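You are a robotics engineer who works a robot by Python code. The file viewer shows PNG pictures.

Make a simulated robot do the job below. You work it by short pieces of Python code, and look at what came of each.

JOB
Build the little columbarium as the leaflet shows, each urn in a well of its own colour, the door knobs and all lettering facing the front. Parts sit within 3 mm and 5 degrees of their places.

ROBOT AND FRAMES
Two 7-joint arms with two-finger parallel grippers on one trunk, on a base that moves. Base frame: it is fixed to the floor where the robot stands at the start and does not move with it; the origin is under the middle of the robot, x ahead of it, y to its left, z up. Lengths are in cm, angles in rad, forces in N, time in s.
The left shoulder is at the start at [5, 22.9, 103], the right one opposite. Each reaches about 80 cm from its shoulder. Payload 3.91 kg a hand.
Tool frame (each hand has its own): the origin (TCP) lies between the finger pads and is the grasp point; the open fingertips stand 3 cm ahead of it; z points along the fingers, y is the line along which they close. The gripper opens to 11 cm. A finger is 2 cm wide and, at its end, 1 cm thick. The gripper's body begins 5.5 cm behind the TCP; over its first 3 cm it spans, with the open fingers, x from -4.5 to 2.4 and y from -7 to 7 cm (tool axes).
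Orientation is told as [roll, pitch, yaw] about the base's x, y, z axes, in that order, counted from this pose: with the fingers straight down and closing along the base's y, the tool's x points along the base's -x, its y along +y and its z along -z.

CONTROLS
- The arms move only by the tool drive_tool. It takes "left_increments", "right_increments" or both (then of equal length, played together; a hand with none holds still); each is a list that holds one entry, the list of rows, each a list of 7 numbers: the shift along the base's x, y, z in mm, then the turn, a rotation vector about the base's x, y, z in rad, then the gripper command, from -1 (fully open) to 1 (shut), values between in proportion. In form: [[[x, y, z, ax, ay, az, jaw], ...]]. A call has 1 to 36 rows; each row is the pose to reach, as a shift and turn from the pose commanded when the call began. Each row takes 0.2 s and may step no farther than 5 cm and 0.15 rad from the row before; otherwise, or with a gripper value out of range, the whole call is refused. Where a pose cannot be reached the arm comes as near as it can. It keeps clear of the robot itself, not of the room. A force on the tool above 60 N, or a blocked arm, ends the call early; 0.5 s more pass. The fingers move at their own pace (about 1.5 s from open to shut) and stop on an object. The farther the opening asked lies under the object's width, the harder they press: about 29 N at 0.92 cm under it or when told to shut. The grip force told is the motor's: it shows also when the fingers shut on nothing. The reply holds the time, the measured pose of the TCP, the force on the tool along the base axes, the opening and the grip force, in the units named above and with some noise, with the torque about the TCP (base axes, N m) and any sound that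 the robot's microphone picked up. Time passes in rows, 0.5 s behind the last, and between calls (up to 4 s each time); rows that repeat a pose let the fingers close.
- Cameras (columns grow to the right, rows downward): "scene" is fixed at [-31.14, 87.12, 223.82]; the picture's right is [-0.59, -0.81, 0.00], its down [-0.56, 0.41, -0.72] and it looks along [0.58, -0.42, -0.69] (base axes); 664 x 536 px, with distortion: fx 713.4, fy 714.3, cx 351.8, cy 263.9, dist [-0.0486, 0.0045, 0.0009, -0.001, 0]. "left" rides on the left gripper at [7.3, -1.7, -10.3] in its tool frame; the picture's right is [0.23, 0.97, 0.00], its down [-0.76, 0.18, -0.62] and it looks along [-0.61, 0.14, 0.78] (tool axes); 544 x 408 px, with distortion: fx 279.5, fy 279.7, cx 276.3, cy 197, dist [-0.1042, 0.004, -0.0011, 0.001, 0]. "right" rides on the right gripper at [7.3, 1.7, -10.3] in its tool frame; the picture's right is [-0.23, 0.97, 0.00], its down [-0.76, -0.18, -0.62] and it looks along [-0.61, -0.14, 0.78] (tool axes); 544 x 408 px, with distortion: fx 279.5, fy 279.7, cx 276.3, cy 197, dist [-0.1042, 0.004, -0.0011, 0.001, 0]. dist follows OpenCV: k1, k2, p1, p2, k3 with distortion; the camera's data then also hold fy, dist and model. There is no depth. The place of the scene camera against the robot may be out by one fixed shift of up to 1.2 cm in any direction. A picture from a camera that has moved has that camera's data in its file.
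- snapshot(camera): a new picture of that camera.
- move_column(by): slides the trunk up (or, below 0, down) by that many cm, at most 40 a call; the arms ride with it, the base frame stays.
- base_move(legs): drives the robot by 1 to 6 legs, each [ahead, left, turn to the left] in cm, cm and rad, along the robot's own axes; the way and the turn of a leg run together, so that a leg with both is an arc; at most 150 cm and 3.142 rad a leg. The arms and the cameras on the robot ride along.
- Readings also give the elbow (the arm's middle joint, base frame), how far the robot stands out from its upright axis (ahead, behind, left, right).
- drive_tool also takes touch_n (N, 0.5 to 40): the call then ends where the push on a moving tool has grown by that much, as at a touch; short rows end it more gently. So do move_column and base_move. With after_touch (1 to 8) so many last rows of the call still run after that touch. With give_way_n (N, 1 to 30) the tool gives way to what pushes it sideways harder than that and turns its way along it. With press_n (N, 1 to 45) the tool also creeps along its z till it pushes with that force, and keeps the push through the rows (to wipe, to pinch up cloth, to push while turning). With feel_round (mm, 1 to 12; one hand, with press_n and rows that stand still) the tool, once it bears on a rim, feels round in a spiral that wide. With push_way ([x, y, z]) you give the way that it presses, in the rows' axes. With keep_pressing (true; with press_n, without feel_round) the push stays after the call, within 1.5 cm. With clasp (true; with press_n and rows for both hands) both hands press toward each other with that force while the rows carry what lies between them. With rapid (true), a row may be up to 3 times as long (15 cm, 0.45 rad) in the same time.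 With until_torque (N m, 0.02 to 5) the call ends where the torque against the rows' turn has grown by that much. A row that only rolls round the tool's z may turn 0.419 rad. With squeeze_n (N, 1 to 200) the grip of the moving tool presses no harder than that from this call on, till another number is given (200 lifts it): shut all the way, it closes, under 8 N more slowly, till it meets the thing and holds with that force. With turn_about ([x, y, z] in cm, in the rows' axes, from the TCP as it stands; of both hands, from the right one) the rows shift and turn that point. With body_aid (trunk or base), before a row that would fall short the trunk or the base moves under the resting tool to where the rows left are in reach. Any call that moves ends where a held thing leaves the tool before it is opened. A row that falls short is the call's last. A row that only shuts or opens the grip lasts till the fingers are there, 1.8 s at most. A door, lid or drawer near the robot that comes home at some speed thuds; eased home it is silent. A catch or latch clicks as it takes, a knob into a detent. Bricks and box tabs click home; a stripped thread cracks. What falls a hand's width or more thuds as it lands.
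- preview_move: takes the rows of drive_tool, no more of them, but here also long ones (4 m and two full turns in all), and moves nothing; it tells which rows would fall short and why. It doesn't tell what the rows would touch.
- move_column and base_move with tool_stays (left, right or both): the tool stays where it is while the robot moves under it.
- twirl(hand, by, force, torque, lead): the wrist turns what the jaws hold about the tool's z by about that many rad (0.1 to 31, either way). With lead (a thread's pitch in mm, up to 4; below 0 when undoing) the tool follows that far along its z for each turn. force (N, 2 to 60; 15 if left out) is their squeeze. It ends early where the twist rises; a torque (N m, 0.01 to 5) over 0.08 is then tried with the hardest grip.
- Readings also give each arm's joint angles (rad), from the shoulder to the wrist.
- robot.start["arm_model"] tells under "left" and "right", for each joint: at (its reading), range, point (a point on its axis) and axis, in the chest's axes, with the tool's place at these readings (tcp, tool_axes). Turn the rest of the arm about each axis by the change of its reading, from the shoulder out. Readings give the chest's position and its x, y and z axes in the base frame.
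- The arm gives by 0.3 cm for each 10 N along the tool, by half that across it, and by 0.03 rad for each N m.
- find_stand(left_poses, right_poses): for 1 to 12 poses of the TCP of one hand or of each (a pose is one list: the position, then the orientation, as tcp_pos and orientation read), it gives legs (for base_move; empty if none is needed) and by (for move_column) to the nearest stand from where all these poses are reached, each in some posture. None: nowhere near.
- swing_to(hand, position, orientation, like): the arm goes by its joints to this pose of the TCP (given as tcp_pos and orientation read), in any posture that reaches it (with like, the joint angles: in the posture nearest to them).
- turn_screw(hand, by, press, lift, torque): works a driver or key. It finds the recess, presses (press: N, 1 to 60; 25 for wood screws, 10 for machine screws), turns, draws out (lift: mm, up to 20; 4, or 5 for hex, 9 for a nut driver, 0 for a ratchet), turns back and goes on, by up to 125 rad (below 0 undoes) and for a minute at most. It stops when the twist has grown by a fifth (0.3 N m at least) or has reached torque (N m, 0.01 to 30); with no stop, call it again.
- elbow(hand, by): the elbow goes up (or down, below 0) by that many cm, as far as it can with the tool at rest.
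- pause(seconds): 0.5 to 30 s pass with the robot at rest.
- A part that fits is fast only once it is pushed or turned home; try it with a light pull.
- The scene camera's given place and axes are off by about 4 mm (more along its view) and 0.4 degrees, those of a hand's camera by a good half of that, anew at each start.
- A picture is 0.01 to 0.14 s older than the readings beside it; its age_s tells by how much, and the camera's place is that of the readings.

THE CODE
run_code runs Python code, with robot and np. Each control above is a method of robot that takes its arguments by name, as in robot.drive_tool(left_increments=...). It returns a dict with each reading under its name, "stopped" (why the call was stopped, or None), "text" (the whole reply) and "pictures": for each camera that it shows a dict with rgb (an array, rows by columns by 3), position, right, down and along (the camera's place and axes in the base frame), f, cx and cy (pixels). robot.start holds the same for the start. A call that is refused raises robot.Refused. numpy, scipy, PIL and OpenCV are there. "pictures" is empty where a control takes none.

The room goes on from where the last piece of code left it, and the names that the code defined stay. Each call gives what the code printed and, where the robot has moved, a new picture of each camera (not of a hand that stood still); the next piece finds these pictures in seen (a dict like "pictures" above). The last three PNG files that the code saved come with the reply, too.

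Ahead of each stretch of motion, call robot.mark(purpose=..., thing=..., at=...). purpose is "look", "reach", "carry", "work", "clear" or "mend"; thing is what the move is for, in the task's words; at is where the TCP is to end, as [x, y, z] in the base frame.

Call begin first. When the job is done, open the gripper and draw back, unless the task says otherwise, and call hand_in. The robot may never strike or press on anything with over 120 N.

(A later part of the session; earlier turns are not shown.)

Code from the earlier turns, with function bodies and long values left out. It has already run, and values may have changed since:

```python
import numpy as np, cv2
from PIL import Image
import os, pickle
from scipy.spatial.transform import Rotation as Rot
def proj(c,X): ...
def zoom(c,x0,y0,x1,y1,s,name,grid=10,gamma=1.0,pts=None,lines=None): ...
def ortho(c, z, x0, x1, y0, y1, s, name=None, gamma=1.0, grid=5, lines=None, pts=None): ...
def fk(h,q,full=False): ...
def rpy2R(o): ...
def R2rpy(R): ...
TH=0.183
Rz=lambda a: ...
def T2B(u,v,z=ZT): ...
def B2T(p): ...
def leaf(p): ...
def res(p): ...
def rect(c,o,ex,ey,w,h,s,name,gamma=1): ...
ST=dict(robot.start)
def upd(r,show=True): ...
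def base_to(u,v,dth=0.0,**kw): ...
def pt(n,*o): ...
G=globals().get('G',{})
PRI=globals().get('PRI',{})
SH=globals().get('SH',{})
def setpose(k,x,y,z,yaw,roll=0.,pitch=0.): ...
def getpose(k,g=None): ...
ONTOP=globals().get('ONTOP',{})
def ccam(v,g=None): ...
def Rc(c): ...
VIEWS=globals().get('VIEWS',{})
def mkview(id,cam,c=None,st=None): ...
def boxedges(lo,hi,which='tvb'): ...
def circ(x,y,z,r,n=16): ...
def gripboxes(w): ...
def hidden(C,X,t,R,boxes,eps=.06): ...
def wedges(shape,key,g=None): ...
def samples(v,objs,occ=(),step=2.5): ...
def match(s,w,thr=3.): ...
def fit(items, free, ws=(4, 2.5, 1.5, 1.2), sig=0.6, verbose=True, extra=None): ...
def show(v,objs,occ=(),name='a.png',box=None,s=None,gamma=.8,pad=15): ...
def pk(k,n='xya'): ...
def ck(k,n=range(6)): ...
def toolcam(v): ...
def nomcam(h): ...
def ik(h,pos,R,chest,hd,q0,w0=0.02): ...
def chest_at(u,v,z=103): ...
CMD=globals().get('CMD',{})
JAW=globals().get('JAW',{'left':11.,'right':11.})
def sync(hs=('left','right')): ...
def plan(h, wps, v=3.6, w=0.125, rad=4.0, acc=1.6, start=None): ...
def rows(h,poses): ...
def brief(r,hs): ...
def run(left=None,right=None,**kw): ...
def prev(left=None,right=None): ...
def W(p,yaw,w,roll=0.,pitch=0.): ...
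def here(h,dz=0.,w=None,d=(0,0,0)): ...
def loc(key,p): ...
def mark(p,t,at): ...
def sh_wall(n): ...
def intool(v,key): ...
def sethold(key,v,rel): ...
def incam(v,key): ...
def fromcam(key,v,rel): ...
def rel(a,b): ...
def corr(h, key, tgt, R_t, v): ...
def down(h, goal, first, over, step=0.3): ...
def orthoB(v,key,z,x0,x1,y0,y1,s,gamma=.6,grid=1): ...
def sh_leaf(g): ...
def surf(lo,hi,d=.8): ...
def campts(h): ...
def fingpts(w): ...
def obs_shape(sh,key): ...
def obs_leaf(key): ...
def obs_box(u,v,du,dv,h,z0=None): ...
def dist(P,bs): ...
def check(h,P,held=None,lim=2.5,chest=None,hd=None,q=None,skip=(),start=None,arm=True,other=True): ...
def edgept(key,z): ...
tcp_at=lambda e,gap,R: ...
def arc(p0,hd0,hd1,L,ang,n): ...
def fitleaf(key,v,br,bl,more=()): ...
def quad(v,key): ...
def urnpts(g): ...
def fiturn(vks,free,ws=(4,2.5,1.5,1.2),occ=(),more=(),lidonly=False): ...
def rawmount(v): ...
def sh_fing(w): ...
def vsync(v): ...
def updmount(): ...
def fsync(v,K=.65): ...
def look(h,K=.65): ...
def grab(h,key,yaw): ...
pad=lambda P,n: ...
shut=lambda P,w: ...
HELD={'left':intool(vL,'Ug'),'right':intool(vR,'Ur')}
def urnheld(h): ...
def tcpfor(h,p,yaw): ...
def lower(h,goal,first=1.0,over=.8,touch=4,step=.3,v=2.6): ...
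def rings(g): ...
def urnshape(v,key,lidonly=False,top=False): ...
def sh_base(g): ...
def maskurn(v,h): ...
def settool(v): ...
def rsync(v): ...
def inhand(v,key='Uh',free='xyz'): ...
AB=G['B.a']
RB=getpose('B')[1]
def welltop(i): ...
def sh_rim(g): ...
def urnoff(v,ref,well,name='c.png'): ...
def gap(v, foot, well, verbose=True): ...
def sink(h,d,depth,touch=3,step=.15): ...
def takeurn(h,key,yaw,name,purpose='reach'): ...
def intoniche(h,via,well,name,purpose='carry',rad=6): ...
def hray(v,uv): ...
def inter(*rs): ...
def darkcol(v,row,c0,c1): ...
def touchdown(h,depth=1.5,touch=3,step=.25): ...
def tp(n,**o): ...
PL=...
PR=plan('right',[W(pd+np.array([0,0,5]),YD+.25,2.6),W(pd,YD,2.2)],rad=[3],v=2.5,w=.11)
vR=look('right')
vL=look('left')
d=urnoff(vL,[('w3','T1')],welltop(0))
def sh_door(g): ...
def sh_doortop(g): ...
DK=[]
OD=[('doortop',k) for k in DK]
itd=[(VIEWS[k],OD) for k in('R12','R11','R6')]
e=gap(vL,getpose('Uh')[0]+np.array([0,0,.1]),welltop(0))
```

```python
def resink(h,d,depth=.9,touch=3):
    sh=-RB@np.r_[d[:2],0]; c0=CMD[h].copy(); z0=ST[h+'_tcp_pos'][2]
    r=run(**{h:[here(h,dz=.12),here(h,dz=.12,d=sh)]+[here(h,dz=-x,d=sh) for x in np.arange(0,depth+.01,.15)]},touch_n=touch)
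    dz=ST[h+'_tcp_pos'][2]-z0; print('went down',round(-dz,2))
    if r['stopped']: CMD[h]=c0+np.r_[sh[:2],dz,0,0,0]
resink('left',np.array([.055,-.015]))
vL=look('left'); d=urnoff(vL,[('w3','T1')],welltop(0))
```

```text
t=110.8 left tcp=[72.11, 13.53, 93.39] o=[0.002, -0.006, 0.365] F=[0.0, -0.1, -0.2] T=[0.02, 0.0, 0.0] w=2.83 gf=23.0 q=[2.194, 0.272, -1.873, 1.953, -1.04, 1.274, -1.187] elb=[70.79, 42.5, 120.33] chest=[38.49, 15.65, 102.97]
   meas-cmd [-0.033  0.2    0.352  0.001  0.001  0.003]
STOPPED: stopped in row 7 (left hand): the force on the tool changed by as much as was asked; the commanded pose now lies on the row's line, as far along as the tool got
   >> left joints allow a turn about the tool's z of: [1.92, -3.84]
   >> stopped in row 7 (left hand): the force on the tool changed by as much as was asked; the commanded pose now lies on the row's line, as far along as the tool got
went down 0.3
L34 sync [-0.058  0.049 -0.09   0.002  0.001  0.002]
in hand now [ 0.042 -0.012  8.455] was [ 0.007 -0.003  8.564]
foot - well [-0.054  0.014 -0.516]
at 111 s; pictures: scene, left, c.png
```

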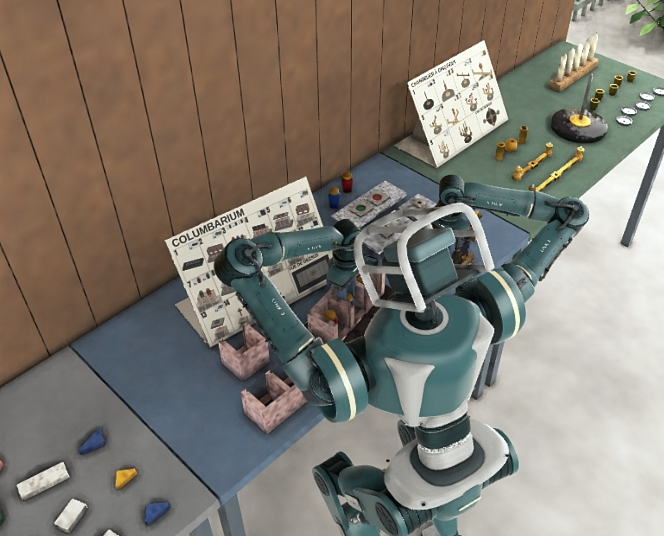

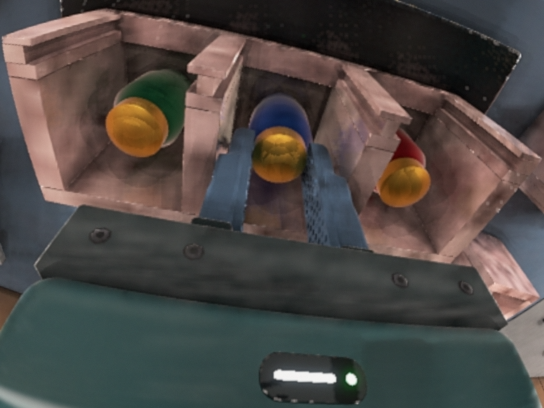

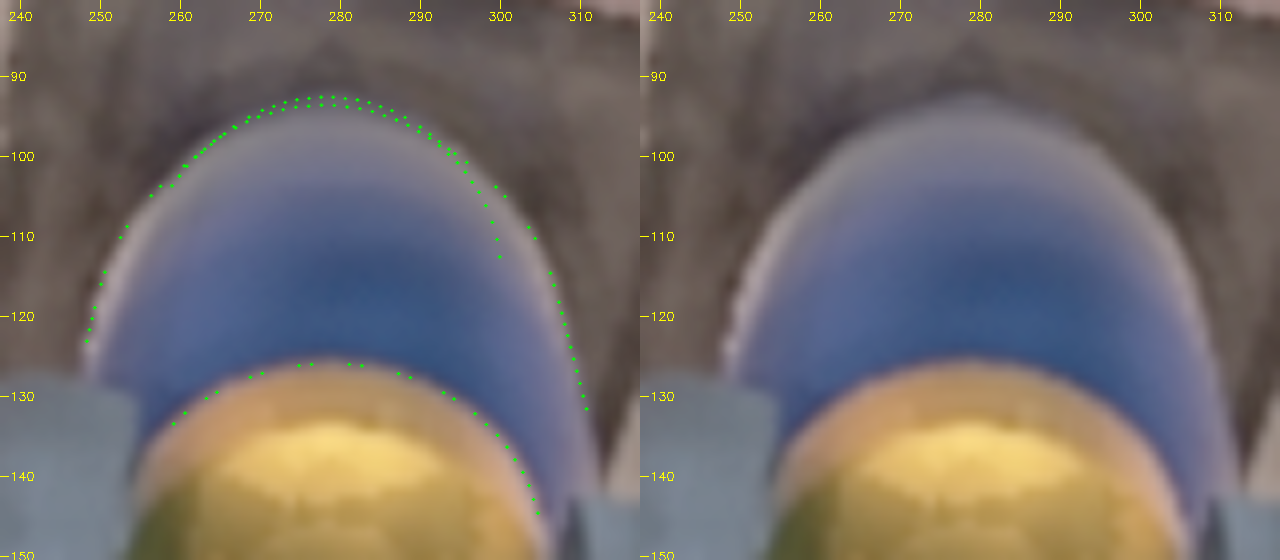

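```python
o=here('left',w=3.15)
PL=np.r_[[o],plan('left',[here('left',dz=7,w=3.2),W(T2B(14,30,106),1.3,3.2)],start=o,rad=[2.5])]
def doorgrasp(k,dz=0,w=2.0): return W(loc(k,(0,0,G['dh']+1.0+dz)),G[k+'.a']-np.pi/2,w)
PR=plan('right',[doorgrasp('D00')],v=1.6)
PR=pad(PR,len(PL)-6); PR=np.r_[PR,np.repeat([np.r_[PR[-1][:6],0]],6,0)]
check('left',PL)
mark('reach','door',PR[-1])
run(left=PL,right=PR,squeeze_n=200)
vR=look('right')
setpose('Dg',*getpose('D00')[0],G['D00.a'])
fit([(vR,[('doortop','Dg')]+OD[1:])],pk('Dg','xyza')+ck(vR['id']),ws=(3,2,1.5)); settool(vR); print(intool(vR,'Dg'))
show(vR,[('doortop','Dg')]+OD[1:],name='a.png',box=(200,30,430,250),s=4.5,gamma=.6)
```

```text
left 12 rows; near: {('finger', 'w3'): (0.06, 0)} ik err 0.0 q end [ 2.712  1.161 -1.942  2.229 -0.801  1.848 -0.663]
t=113.5 left tcp=[66.61, 39.33, 105.74] o=[0.001, 0.004, 1.298] F=[-1.2, 0.7, 0.5] T=[0.01, 0.06, -0.02] w=3.09 gf=0.1 q=[2.691, 1.169, -1.932, 2.234, -0.81, 1.847, -0.663] elb=[54.17, 65.06, 115.34] chest=[38.62, 15.59, 103.05]
   meas-cmd [ 0.203 -0.017 -0.26  -0.004  0.002 -0.002]
t=113.5 right tcp=[68.74, -16.46, 90.92] o=[-0.002, -0.004, -1.387] F=[0.7, 0.7, 0.3] T=[-0.01, -0.03, 0.01] w=0.51 gf=29.2 q=[2.215, 1.304, -2.014, 2.271, -1.333, 1.609, -0.904] elb=[47.6, -37.81, 108.42] chest=[38.62, 15.59, 103.05]
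   meas-cmd [ 0.017 -0.033 -0.145 -0.004  0.001  0.   ]
   >> left joints allow a turn about the tool's z of: [2.443, -3.665]
   >> right joints allow a turn about the tool's z of: [3.84, -2.094]
R13 sync [-0.01   0.077 -0.042 -0.001 -0.003  0.   ]
Dg.x=68.776(0.066) Dg.y=-16.627(0.164) Dg.z=82.309(0.402) Dg.a=0.192(0.017)
R13/Dg n=46 med=0.17 | R13/D10 n=144 med=0.26 | R13/D20 n=165 med=0.26 | R13/D21 n=24 med=0.16
(array([-0.159, -0.013,  8.593]), array([[ 0.008,  1.   , -0.002],
       [ 1.   , -0.008, -0.001],
       [-0.001, -0.002, -1.   ]]))
at 113 s; pictures: scene, right, left, a.png
```

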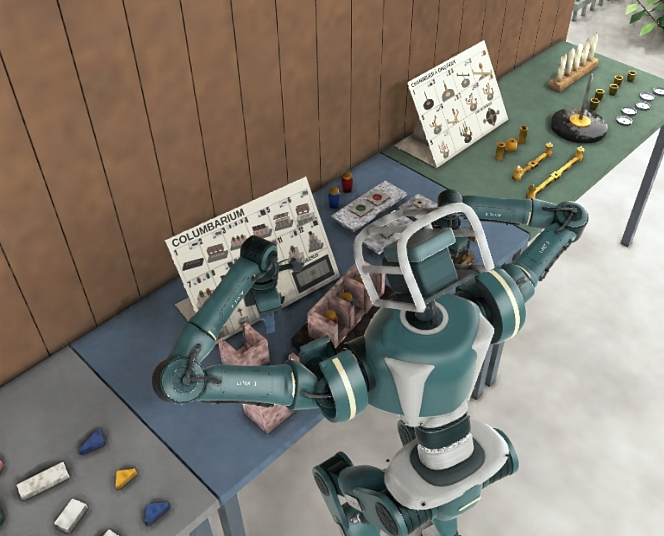

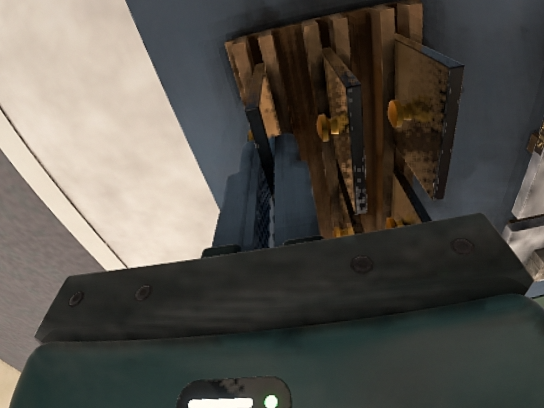

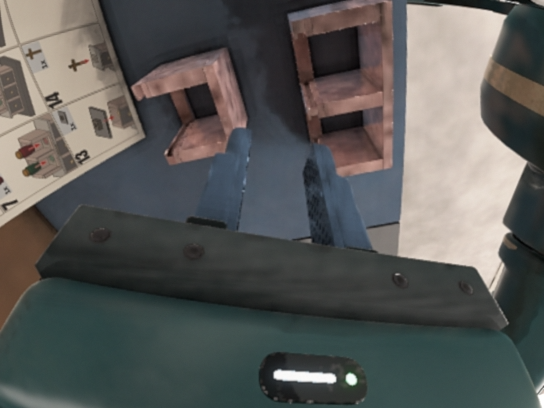

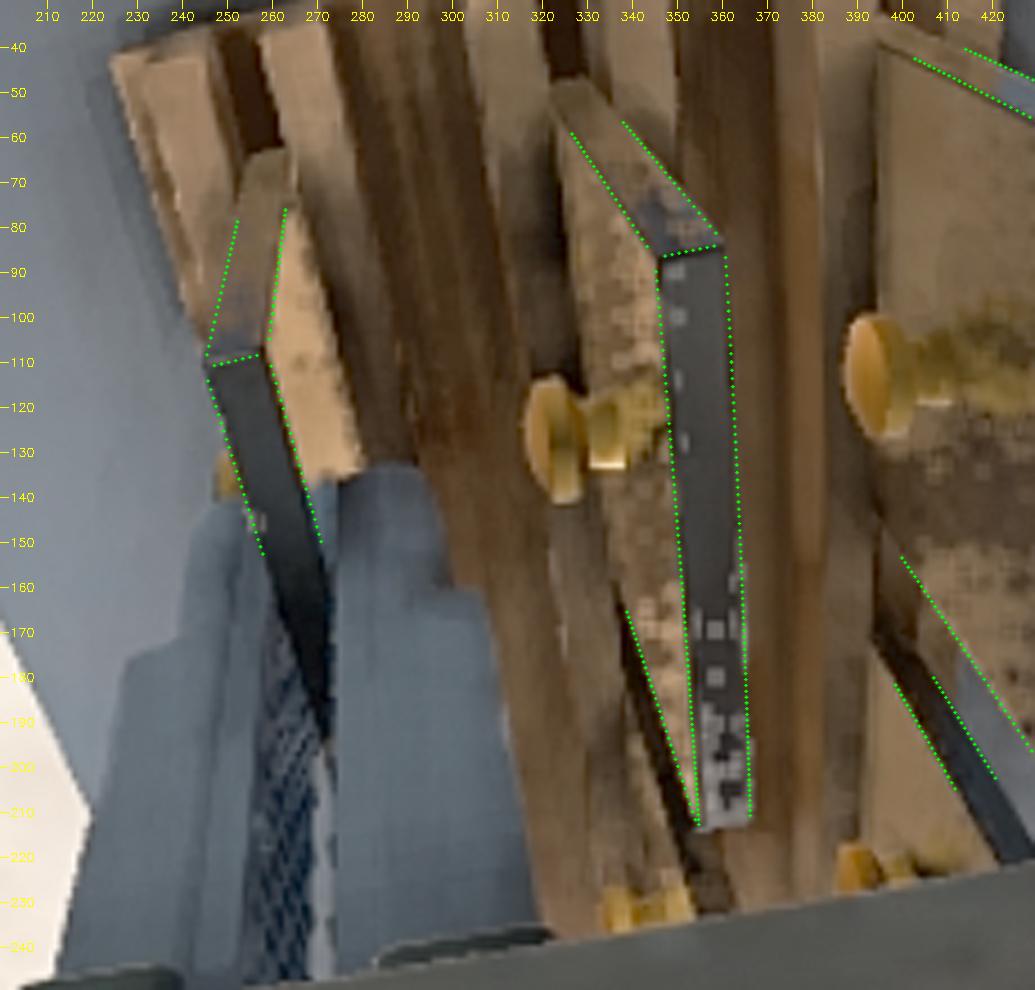

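```python
vD=vR
itd=[(VIEWS[k],OD) for k in('R12','R11','R6')]+[(vD,OD[1:],[('doortop','Dg')])]
fit(itd,sum([pk(k,'xya') for k in DK],[])+['dh','dw','dt']+ck('R11')+ck('R6')+ck('R12')+ck(vD['id']),ws=(2,1.5,1.2))
def doorinhand(v,k):
    setpose('Dg',*getpose(k)[0],G[k+'.a']); PRI['Dg.a']=(G['Dg.a'],.004)
    fit([(v,[('doortop','Dg')])],pk('Dg','xya'),ws=(3,2,1.3)); settool(v); a=intool(v,'Dg'); print('door in hand',a[0],Rot.from_matrix(a[1]@np.array([[0,1,0],[1,0,0],[0,0,-1.]])).as_rotvec()); return a
print(rsync(vD)); HELD['right']=doorinhand(vD,'D00'); print('top z',G['zt']+G['rz']+G['dh'])
def doorheld(h='right'):
    X=np.r_[surf((-.3,-3.35,0),(.3,3.35,7.9),.5),surf((-1.5,-.8,3),(-.3,.8,4.6),.5)]; return X@HELD[h][1].T+HELD[h][0]
def slot(T,n,i,z): return loc(T,(-(G['gro0']+G['gro1'])/2,(i-(n-1)/2)*G['pitch'],z))
def toolfor(h,p,Robj,w):
    Rt=Robj@HELD[h][1].T; o=R2rpy(Rt); o[2]+=2*np.pi*np.round((CMD[h][5]-o[2])/(2*np.pi)); return np.r_[np.array(p)-Rt@HELD[h][0],o,w]
RT1=getpose('T1')[1]
hov=toolfor('right',slot('T1',3,2,G['wh']+.8),RT1,0); top=hov+np.r_[0,0,2.2,0,0,0,0]
up=here('right'); up[2]=top[2]
P=plan('right',[up,top,hov],rad=[5,1.5],v=3.4)
check('right',P,held=doorheld(),skip=('rack',)); prev(right=P)
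```

```text
D00.x=68.718(0.046) D00.y=-16.415(0.071) D00.a=0.183(0.004) D01.x=70.371(0.045) D01.y=-25.273(0.111) D01.a=0.188(0.005) D10.x=72.658(0.047) D10.y=-15.696(0.059) D10.a=0.184(0.003) D11.x=74.313(0.056) D11.y=-24.553(0.110) D11.a=0.184(0.005) D20.x=76.588(0.067) D20.y=-14.937(0.053) D20.a=0.184(0.003) D21.x=78.236(0.075) D21.y=-23.808(0.105) D21.a=0.184(0.005) dh=7.651(0.137) dw=6.755(0.056) dt=0.597(0.008)
R12/D00 n=108 med=0.19 | R12/D01 n=17 med=0.31 | R12/D10 n=74 med=0.30 | R12/D20 n=122 med=0.29 | R12/D21 n=44 med=0.17 | R11/D01 n=39 med=0.11 | R11/D10 n=47 med=0.48 | R11/D11 n=80 med=0.26 | R11/D20 n=74 med=0.32 | R11/D21 n=70 med=0.22 | R6/D00 n=10 med=0.85 | R6/D01 n=74 med=0.31 | R6/D10 n=74 med=0.23 | R6/D11 n=68 med=0.16 | R6/D20 n=63 med=0.20 | R6/D21 n=42 med=0.15 | R13/D10 n=126 med=0.28 | R13/D20 n=161 med=0.21 | R13/D21 n=23 med=0.08
[ 0.022 -0.082 -0.064  0.001  0.001 -0.   ]
Dg.x=68.746(0.015) Dg.y=-16.509(0.041) Dg.a=0.184(0.004)
R13/Dg n=46 med=0.19
door in hand [-0.058  0.002  8.455] [-0.001  0.002 -0.   ]
top z 90.15526603109267
right 17 rows; near: {('held', 'table'): (0.77, 0), ('camera', 'otherhand'): (-2.92, 15), ('held', 'w3'): (0.8, 16)} ik err 0.0 q end [ 2.388  0.1   -1.674  1.816 -0.774  1.398 -0.416]
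17 rows: every row is in reach
at 113 s; pictures: scene
```

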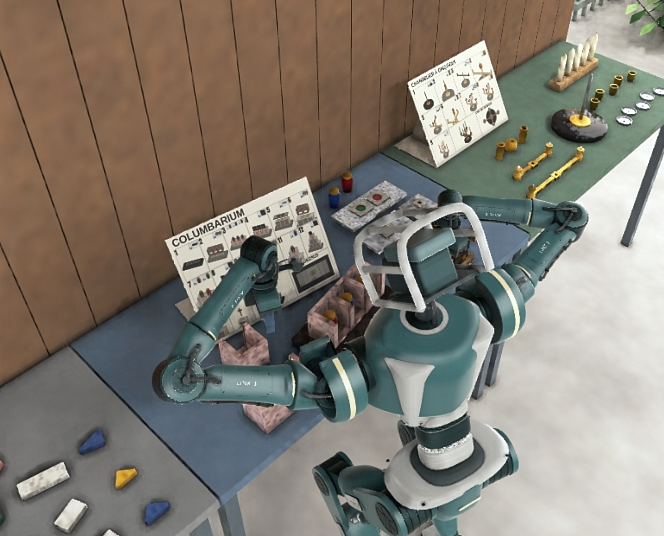

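```python
PL=plan('left',[W(T2B(9,39,106),G['W2.a'],3.2)],w=.135); check('left',PL,other=False)
PR=np.r_[P]; prev(left=PL,right=PR)
mark('carry','door',hov)
run(left=PL,right=PR)
vR=look('right'); vS=look('scene')
def maskdoor(v):
    t=v['tcp']+v['Rt']@HELD['right'][0]; R=v['Rt']@HELD['right'][1]; X=np.r_[surf((-.45,-3.5,-.3),(.45,3.5,7.9),4),surf((-1.6,-.9,2.9),(-.3,.9,4.7),4)]
    v['mask']=[cv2.convexHull(proj(ccam(v),X@R.T+t).astype(np.float32)).reshape(-1,2)]
def urnboxes(n): return lambda g:([],[((-1.7+.22,(i-(n-1)/2)*g['pitch']-1.9,0),(1.9+.22,(i-(n-1)/2)*g['pitch']+1.9,6.7)) for i in range(n)])
SH.update(u3=urnboxes(3),u2=urnboxes(2),u1=urnboxes(1))
maskdoor(vR); fit([(vR,[('w3','T1')],[('u3','T1')])],ck(vR['id']),ws=(4,2.5,1.5,1.2)); print(rsync(vR)); vR.pop('mask')
sethold('Dh',vR,HELD['right']); print('door - slot',(getpose('Dh')[0]-slot('T1',3,2,G['wh']))@RT1,rel('Dh','T1')[1])
show(vR,[('w3','T1'),('door','Dh')],[('u3','T1')],name='a.png',box=(215,25,345,160),s=7,gamma=.6); zoom(vR,215,25,345,160,7,'b.png',gamma=.6)
show(vS,[('door','Dh')],name='c.png',pad=20,s=10,gamma=.6)
```

```text
left 17 rows; near: {} ik err 3.91 q end [ 2.967  1.422 -2.032  2.364 -0.726  2.007  1.373]
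17 rows: left hand would fall short: row 11, 12, 13, 14, 15, 16, 17 (row 11: joint 1, 6 at its end (1 is at the shoulder); short by 0.7 cm and 0.105 rad; another posture of the arm reaches the last pose; with body_aid the robot looks for a place from which the rows are in reach)
t=116.1 left tcp=[62.58, 44.02, 105.97] o=[0.002, -0.001, 2.552] F=[0.0, -0.1, 0.5] T=[-0.02, -0.04, -0.01] w=3.09 gf=0.1 q=[2.96, 1.363, -2.075, 2.302, -0.757, 2.011, 0.552] elb=[50.29, 67.6, 110.88] chest=[38.57, 15.57, 102.96]
   meas-cmd [ 2.728 -3.267 -0.03  -0.002  0.001 -0.771]
t=116.1 right tcp=[67.19, 4.08, 104.88] o=[-0.002, 0.002, -1.289] F=[0.0, -0.9, -0.4] T=[0.01, 0.0, 0.01] w=0.51 gf=29.6 q=[2.424, 0.585, -1.735, 2.053, -0.794, 1.55, -0.538] elb=[58.44, -24.53, 123.2] chest=[38.57, 15.57, 102.96]
   meas-cmd [  1.181 -14.998   2.139   0.004   0.003  -0.077]
   >> left hand out of reach, approached as far as the arm can: row 11 (row 11: joint 1, 6 at its end (1 is at the shoulder); short by 0.6 cm and 0.087 rad)
   >> left joints allow a turn about the tool's z of: [3.491, -2.443]
   >> right joints allow a turn about the tool's z of: [4.014, -2.793]
R14 sync [ 0.713 -9.68   1.452 -0.002  0.004 -0.078]

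R14/T1 n=106 med=0.73
[-0.086 -0.02  -0.009 -0.001  0.    -0.001]
door - slot [-2.847 -9.261  2.243] [ 0.005  0.003 -0.08 ]
at 116 s; pictures: scene, right, left, a.png, b.png, c.png
```

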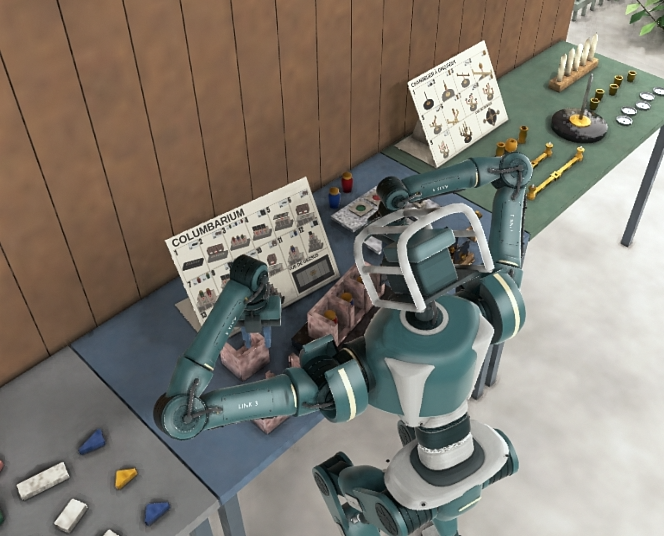

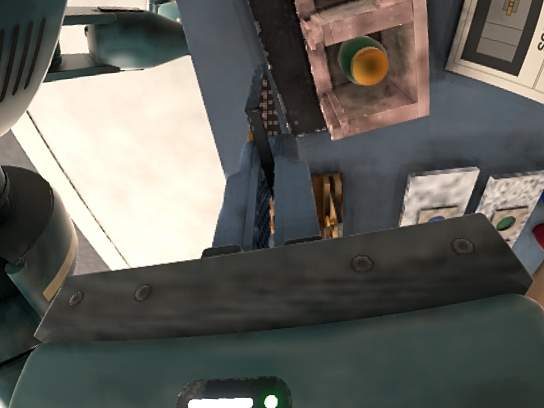

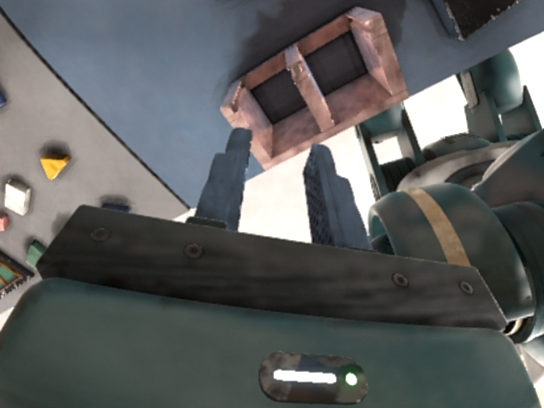

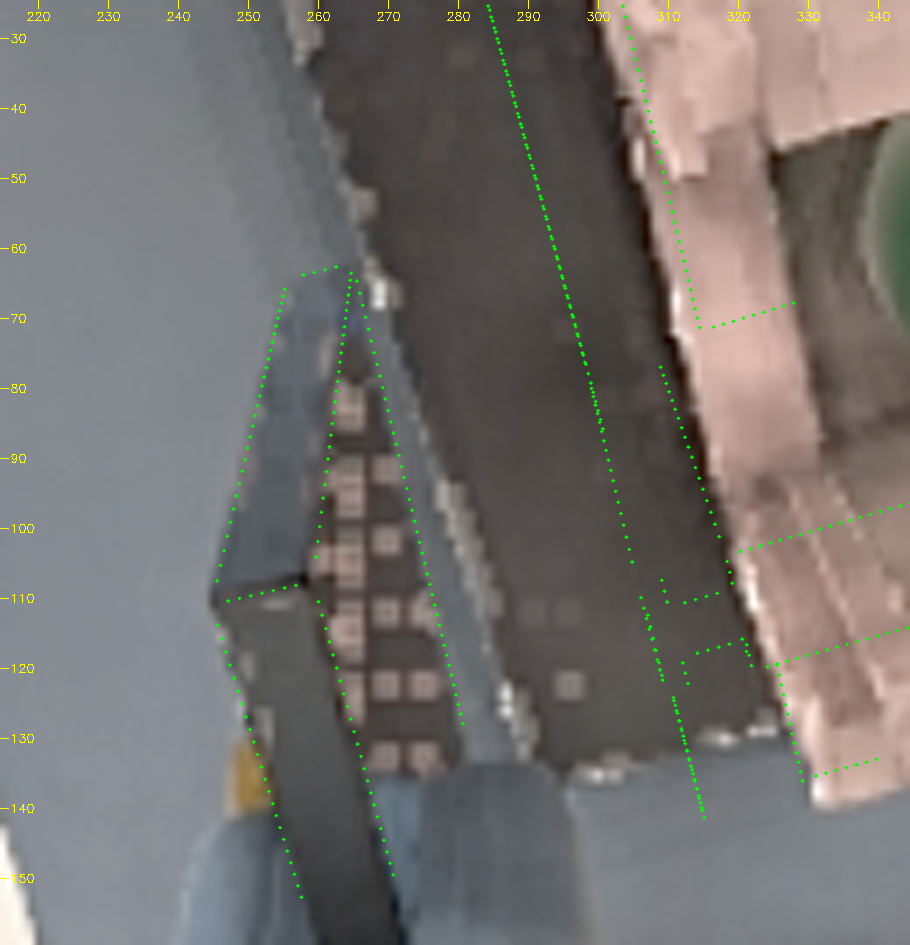

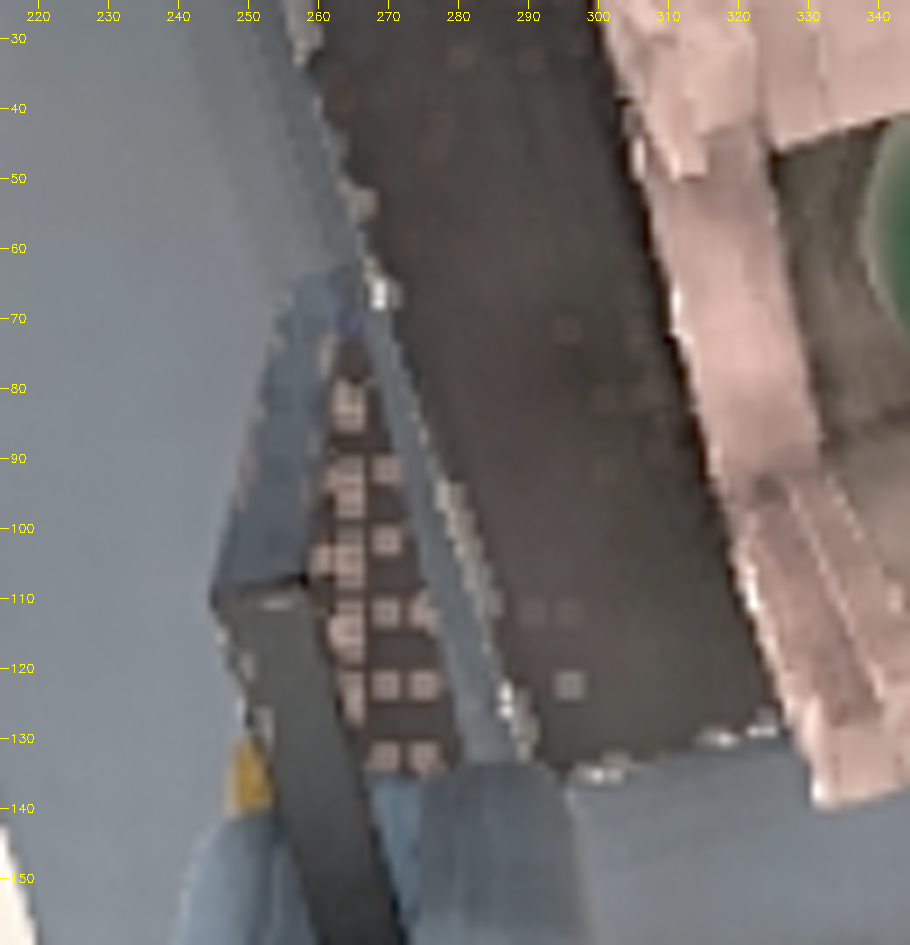

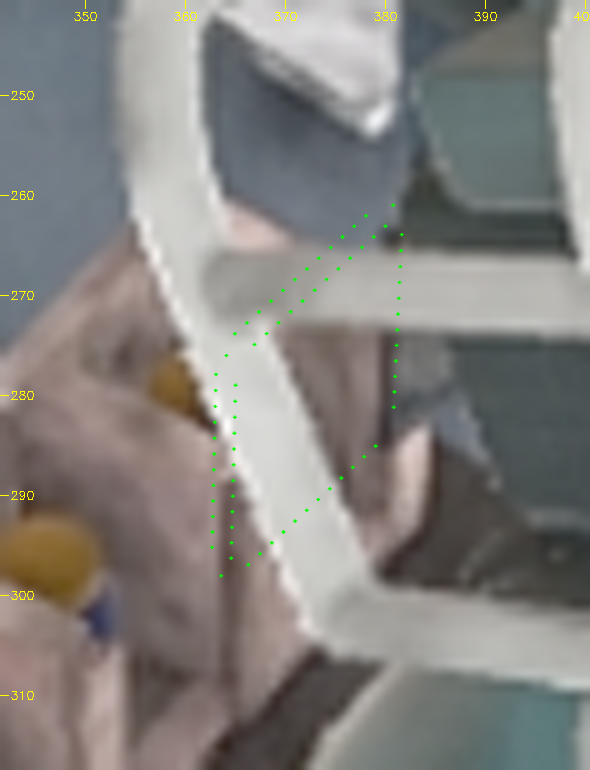

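```python
sync(); VIEWS.pop(vR['id'])
_run=run
def run(left=None,right=None,nocheck=False,**kw):
    if not nocheck:
        r=prev(left,right,quiet=True)
        assert 'every row is in reach' in r['text'], r['text']
    r=_run(left=left,right=right,**kw)
    if 'out of reach' in r['text'] and not r['stopped']: sync([h for h,p in(('left',left),('right',right)) if p is not None]); raise RuntimeError('fell short')
    return r
def prev(left=None,right=None,quiet=False):
    PP={h:np.array(p) for h,p in(('left',left),('right',right)) if p is not None}; n=max(len(p) for p in PP.values())
    for h in PP:
        PP[h]=np.r_[PP[h],np.repeat(PP[h][-1:],n-len(PP[h]),0)]
        if n>36: PP[h]=PP[h][np.linspace(0,n-1,36).round().astype(int)]
    r=robot.preview_move(**{h+'_increments':[rows(h,p)] for h,p in PP.items()})
    if not quiet: print(n,'rows:',r['text'])
    return r
vR=look('right',K=1.)
def reffit(v,ref,occ,ws=(4,2.5,1.5,1.2)):
    fit([(v,ref,occ)],ck(v['id']),ws=ws); print('rsync',rsync(v))
maskdoor(vR); reffit(vR,[('w3','T1')],[('u3','T1')]); vR.pop('mask')
hov=toolfor('right',slot('T1',3,0,G['wh']+.6),RT1,0)
P=plan('right',[hov+np.r_[0,0,1.2,0,0,0,0],hov],rad=[1],v=2.5)
check('right',P,held=doorheld())
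mark('carry','door',hov); run(right=P)
def dooroff(T,n,i,extra=()):
    v=look('right'); maskdoor(v); reffit(v,[(f'w{n}',T)],[(f'u{n}',T)]+list(extra)); v.pop('mask')
    sethold('Dh',v,HELD['right']); RT=getpose(T)[1]; d=(getpose('Dh')[0]-slot(T,n,i,G['wh']))@RT; print('door - slot',d,'turn',rel('Dh',T)[1])
    ob=[(f'w{n}',T),('door','Dh')]; show(v,ob,[(f'u{n}',T)],name='t.png',box=(232,40,302,125),s=9,gamma=.6); a=np.array(Image.open('t.png')); zoom(v,232,40,302,125,9,'t.png',gamma=.6)
    Image.fromarray(np.hstack([a,np.array(Image.open('t.png'))])).save('a.png'); os.remove('t.png'); return v,d
vR,d=dooroff('T1',3,0)
```

```text
R15 sync [-0.085  0.106  0.095 -0.001  0.    -0.001]

R15/T1 n=334 med=0.27
rsync [-0.023 -0.06  -0.048 -0.    -0.    -0.001]
right 4 rows; near: {('held', 'w3'): (0.6, 3)} ik err 0.0 q end [ 2.333  0.518 -1.775  1.963 -0.893  1.518 -0.658]
t=117.3 right tcp=[71.39, 5.26, 102.46] o=[0.007, -0.002, -1.206] F=[-0.5, -0.1, -0.4] T=[-0.01, -0.02, 0.02] w=0.51 gf=28.8 q=[2.334, 0.52, -1.777, 1.965, -0.901, 1.513, -0.665] elb=[60.82, -22.79, 121.69] chest=[38.57, 15.6, 102.99]
   meas-cmd [ 0.177  0.059 -0.081  0.003 -0.007  0.006]
   >> right joints allow a turn about the tool's z of: [4.189, -2.618]
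R16 sync [ 0.066  0.091  0.027  0.008 -0.001  0.006]

R16/T1 n=245 med=0.31
rsync [-0.011 -0.068  0.019  0.001 -0.001 -0.   ]
door - slot [ 0.131 -0.012  0.647] turn [-0.002 -0.008  0.006]
at 117 s; pictures: scene, right, a.png
```

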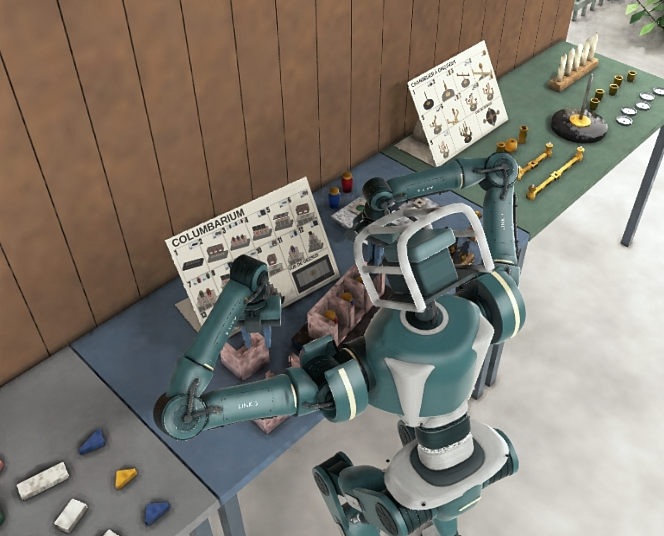

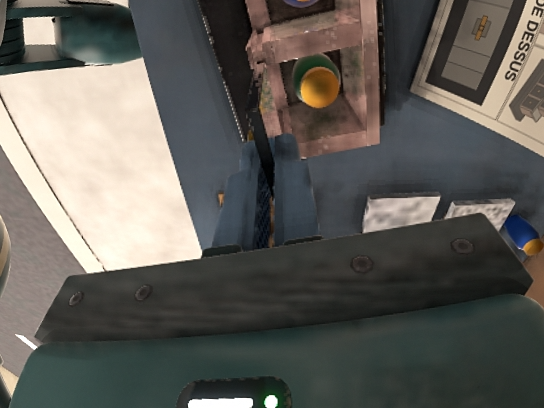

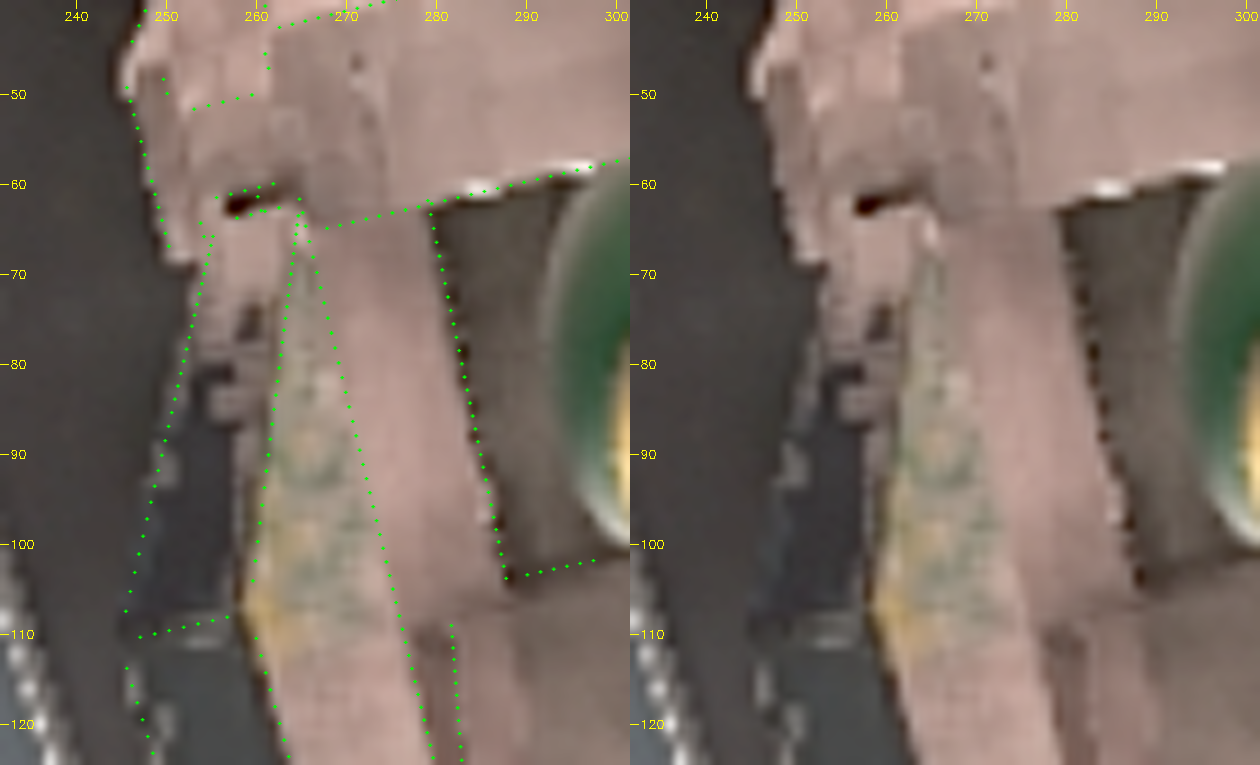

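```python
def slide(T,n,i,v,touch=6,bias=(0,0)):
    RT=getpose(T)[1]; g=corr('right','Dh',slot(T,n,i,G['wh'])+RT@np.r_[bias,0],RT,v); h0=CMD['right'][2]-g[2]
    zs=[z for z in(.45,.3,.15,0,-.2,-.5) if z<h0]+list(np.arange(-1,-8.9,-.5))
    P=[g+np.r_[0,0,z,0,0,0,0] for z in [min(h0,.6)]+zs]; z0=ST['right_tcp_pos'][2]; c0=CMD['right'].copy()
    r=run(right=P,touch_n=touch); dz=ST['right_tcp_pos'][2]-z0; print('door foot now',round(h0+dz,2),'from the wall top')
    if r['stopped']: CMD['right']=np.r_[g[:2],c0[2]+dz,g[3:6]]
    return h0+dz
mark('carry','door',CMD['right'][:3]-np.array([0,0,8.6]))
dep=slide('T1',3,0,vR)
vR,d=dooroff('T1',3,0)
```

```text
t=122.5 right tcp=[71.25, 5.04, 94.09] o=[-0.004, 0.0, -1.216] F=[-0.1, 0.6, 1.1] T=[0.0, -0.12, 0.04] w=0.51 gf=28.6 q=[2.21, 0.517, -1.887, 2.098, -1.072, 1.337, -0.581] elb=[63.27, -23.05, 119.16] chest=[38.61, 15.62, 103.05]
   meas-cmd [ 0.037 -0.161  0.649  0.001  0.004 -0.004]
STOPPED: stopped in row 23 (right hand): the force on the tool changed by as much as was asked; the commanded pose now lies on the row's line, as far along as the tool got
   >> right joints allow a turn about the tool's z of: [4.189, -2.618]
   >> stopped in row 23 (right hand): the force on the tool changed by as much as was asked; the commanded pose now lies on the row's line, as far along as the tool got
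door foot now -7.72 from the wall top
R17 sync [-0.004 -0.038 -0.025 -0.003  0.002 -0.003]

R17/T1 n=294 med=0.30
rsync [ 0.051 -0.084 -0.043  0.001 -0.     0.   ]
door - slot [-0.018 -0.116 -7.791] turn [ 0.002  0.002 -0.003]
at 122 s; pictures: scene, right, a.png
```

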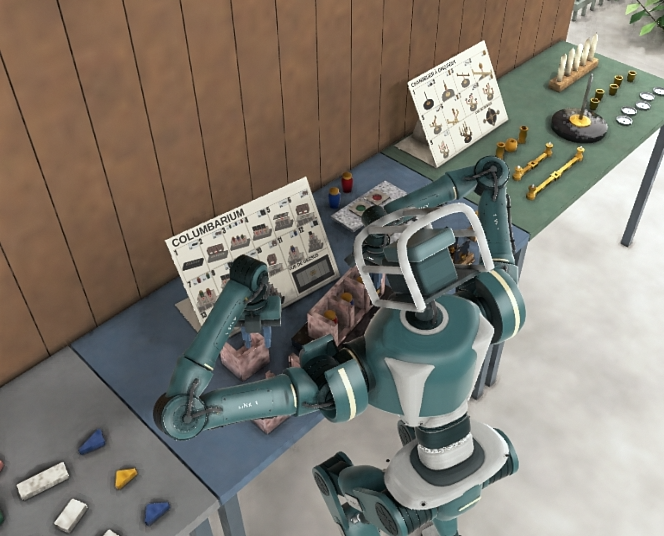

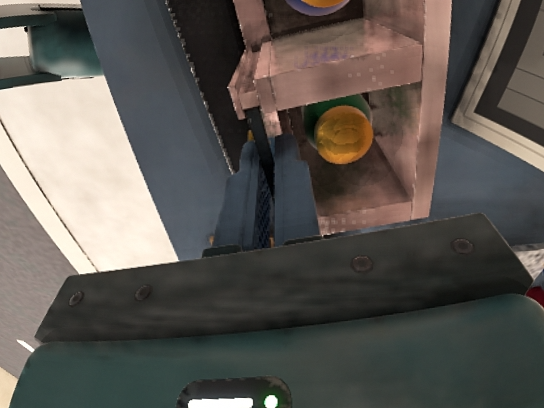

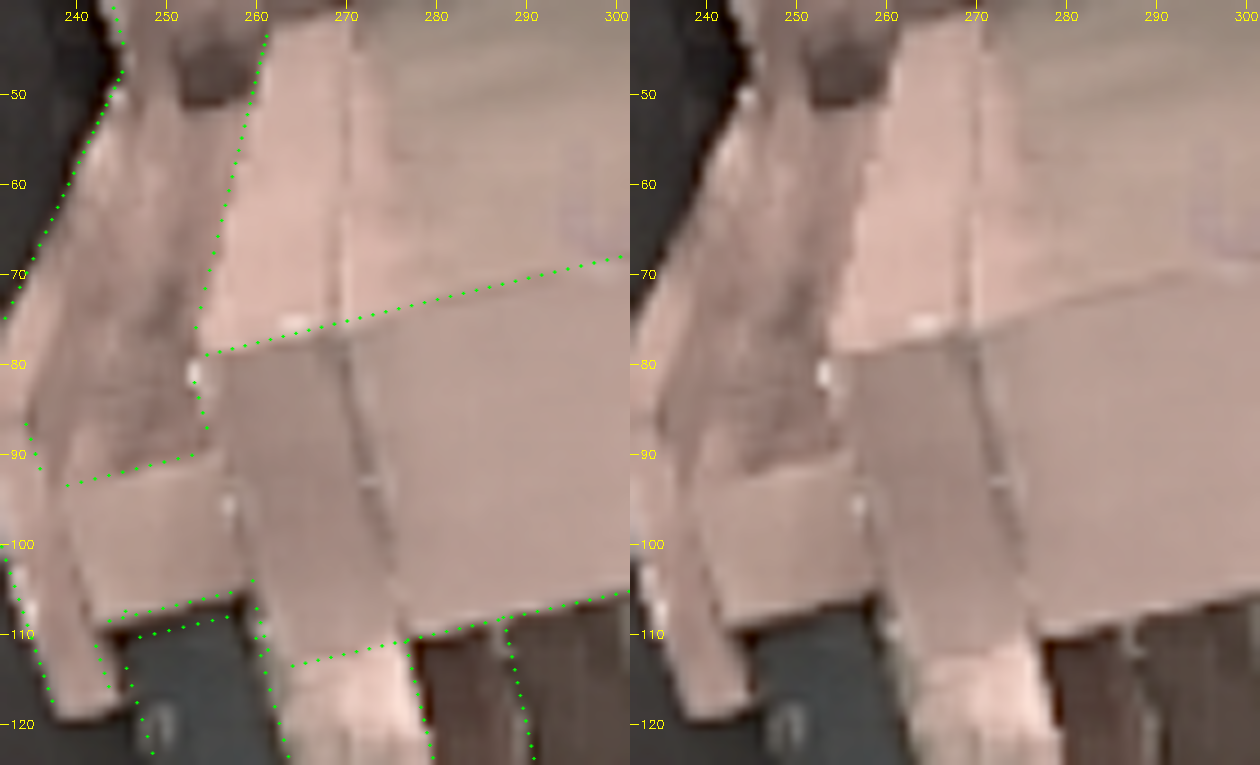

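```python
def fetchdoor(k,wopen=1.5,zc=None,via=()):
    o=here('right',w=wopen); g=doorgrasp(k); zc=zc or CMD['right'][2]+4.5; up=o.copy(); up[2]=zc; top=g.copy(); top[2]=max(g[2]+4.5,min(zc,98.5))
    P1=plan('right',[up]+list(via)+[top],start=o,rad=2.); P2=plan('right',[g],start=P1[-1],v=2.4,acc=1.3)
    P=np.r_[[o],P1,P2] if JAW['right']<wopen else np.r_[P1,P2]
    check('right',P,skip=('rack',)); mark('reach','door',g); run(right=shut(P,0),squeeze_n=200)
    assert .4<ST['right_grip_width']<.65
    v=look('right'); rest=[('doortop',x) for x in DK if x!=k and x not in USED]; USED.append(k)
    if rest: 
        setpose('Dg',*getpose(k)[0],G[k+'.a']); fit([(v,rest,[('doortop','Dg')])],ck(v['id']),ws=(3,2,1.3)); print('rsync',rsync(v))
    HELD['right']=doorinhand(v,k); show(v,[('doortop','Dg')]+rest,name='b.png',box=(200,30,430,250),s=3.5,gamma=.6); return v
USED=['D00']
vD=fetchdoor('D01')
```

```text
right 18 rows; near: {('finger', 'w3'): (1.81, 2)} ik err 0.0 q end [ 2.274  1.457 -2.072  2.076 -1.409  1.708 -1.232]
t=127.4 right tcp=[70.25, -25.15, 91.14] o=[-0.003, -0.005, -1.38] F=[0.3, 0.2, 0.3] T=[0.0, -0.08, -0.02] w=0.51 gf=28.7 q=[2.192, 1.456, -1.988, 2.079, -1.415, 1.717, -1.227] elb=[43.77, -38.3, 105.81] chest=[38.54, 15.63, 103.14]
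   meas-cmd [-0.121  0.123 -0.015 -0.005  0.002  0.003]
   >> right joints allow a turn about the tool's z of: [4.189, -1.745]
R18 sync [-0.09   0.162  0.099 -0.003 -0.004  0.003]

R18/D10 n=11 med=0.31 | R18/D11 n=139 med=0.28 | R18/D20 n=8 med=0.23 | R18/D21 n=159 med=0.25
rsync [ 0.036 -0.029 -0.052 -0.     0.001 -0.   ]
Dg.x=70.350(0.015) Dg.y=-25.315(0.047) Dg.a=0.188(0.004)
R18/Dg n=47 med=0.24
door in hand [-0.146  0.031  8.698] [-0.004  0.004  0.003]
at 127 s; pictures: scene, right, b.png
```

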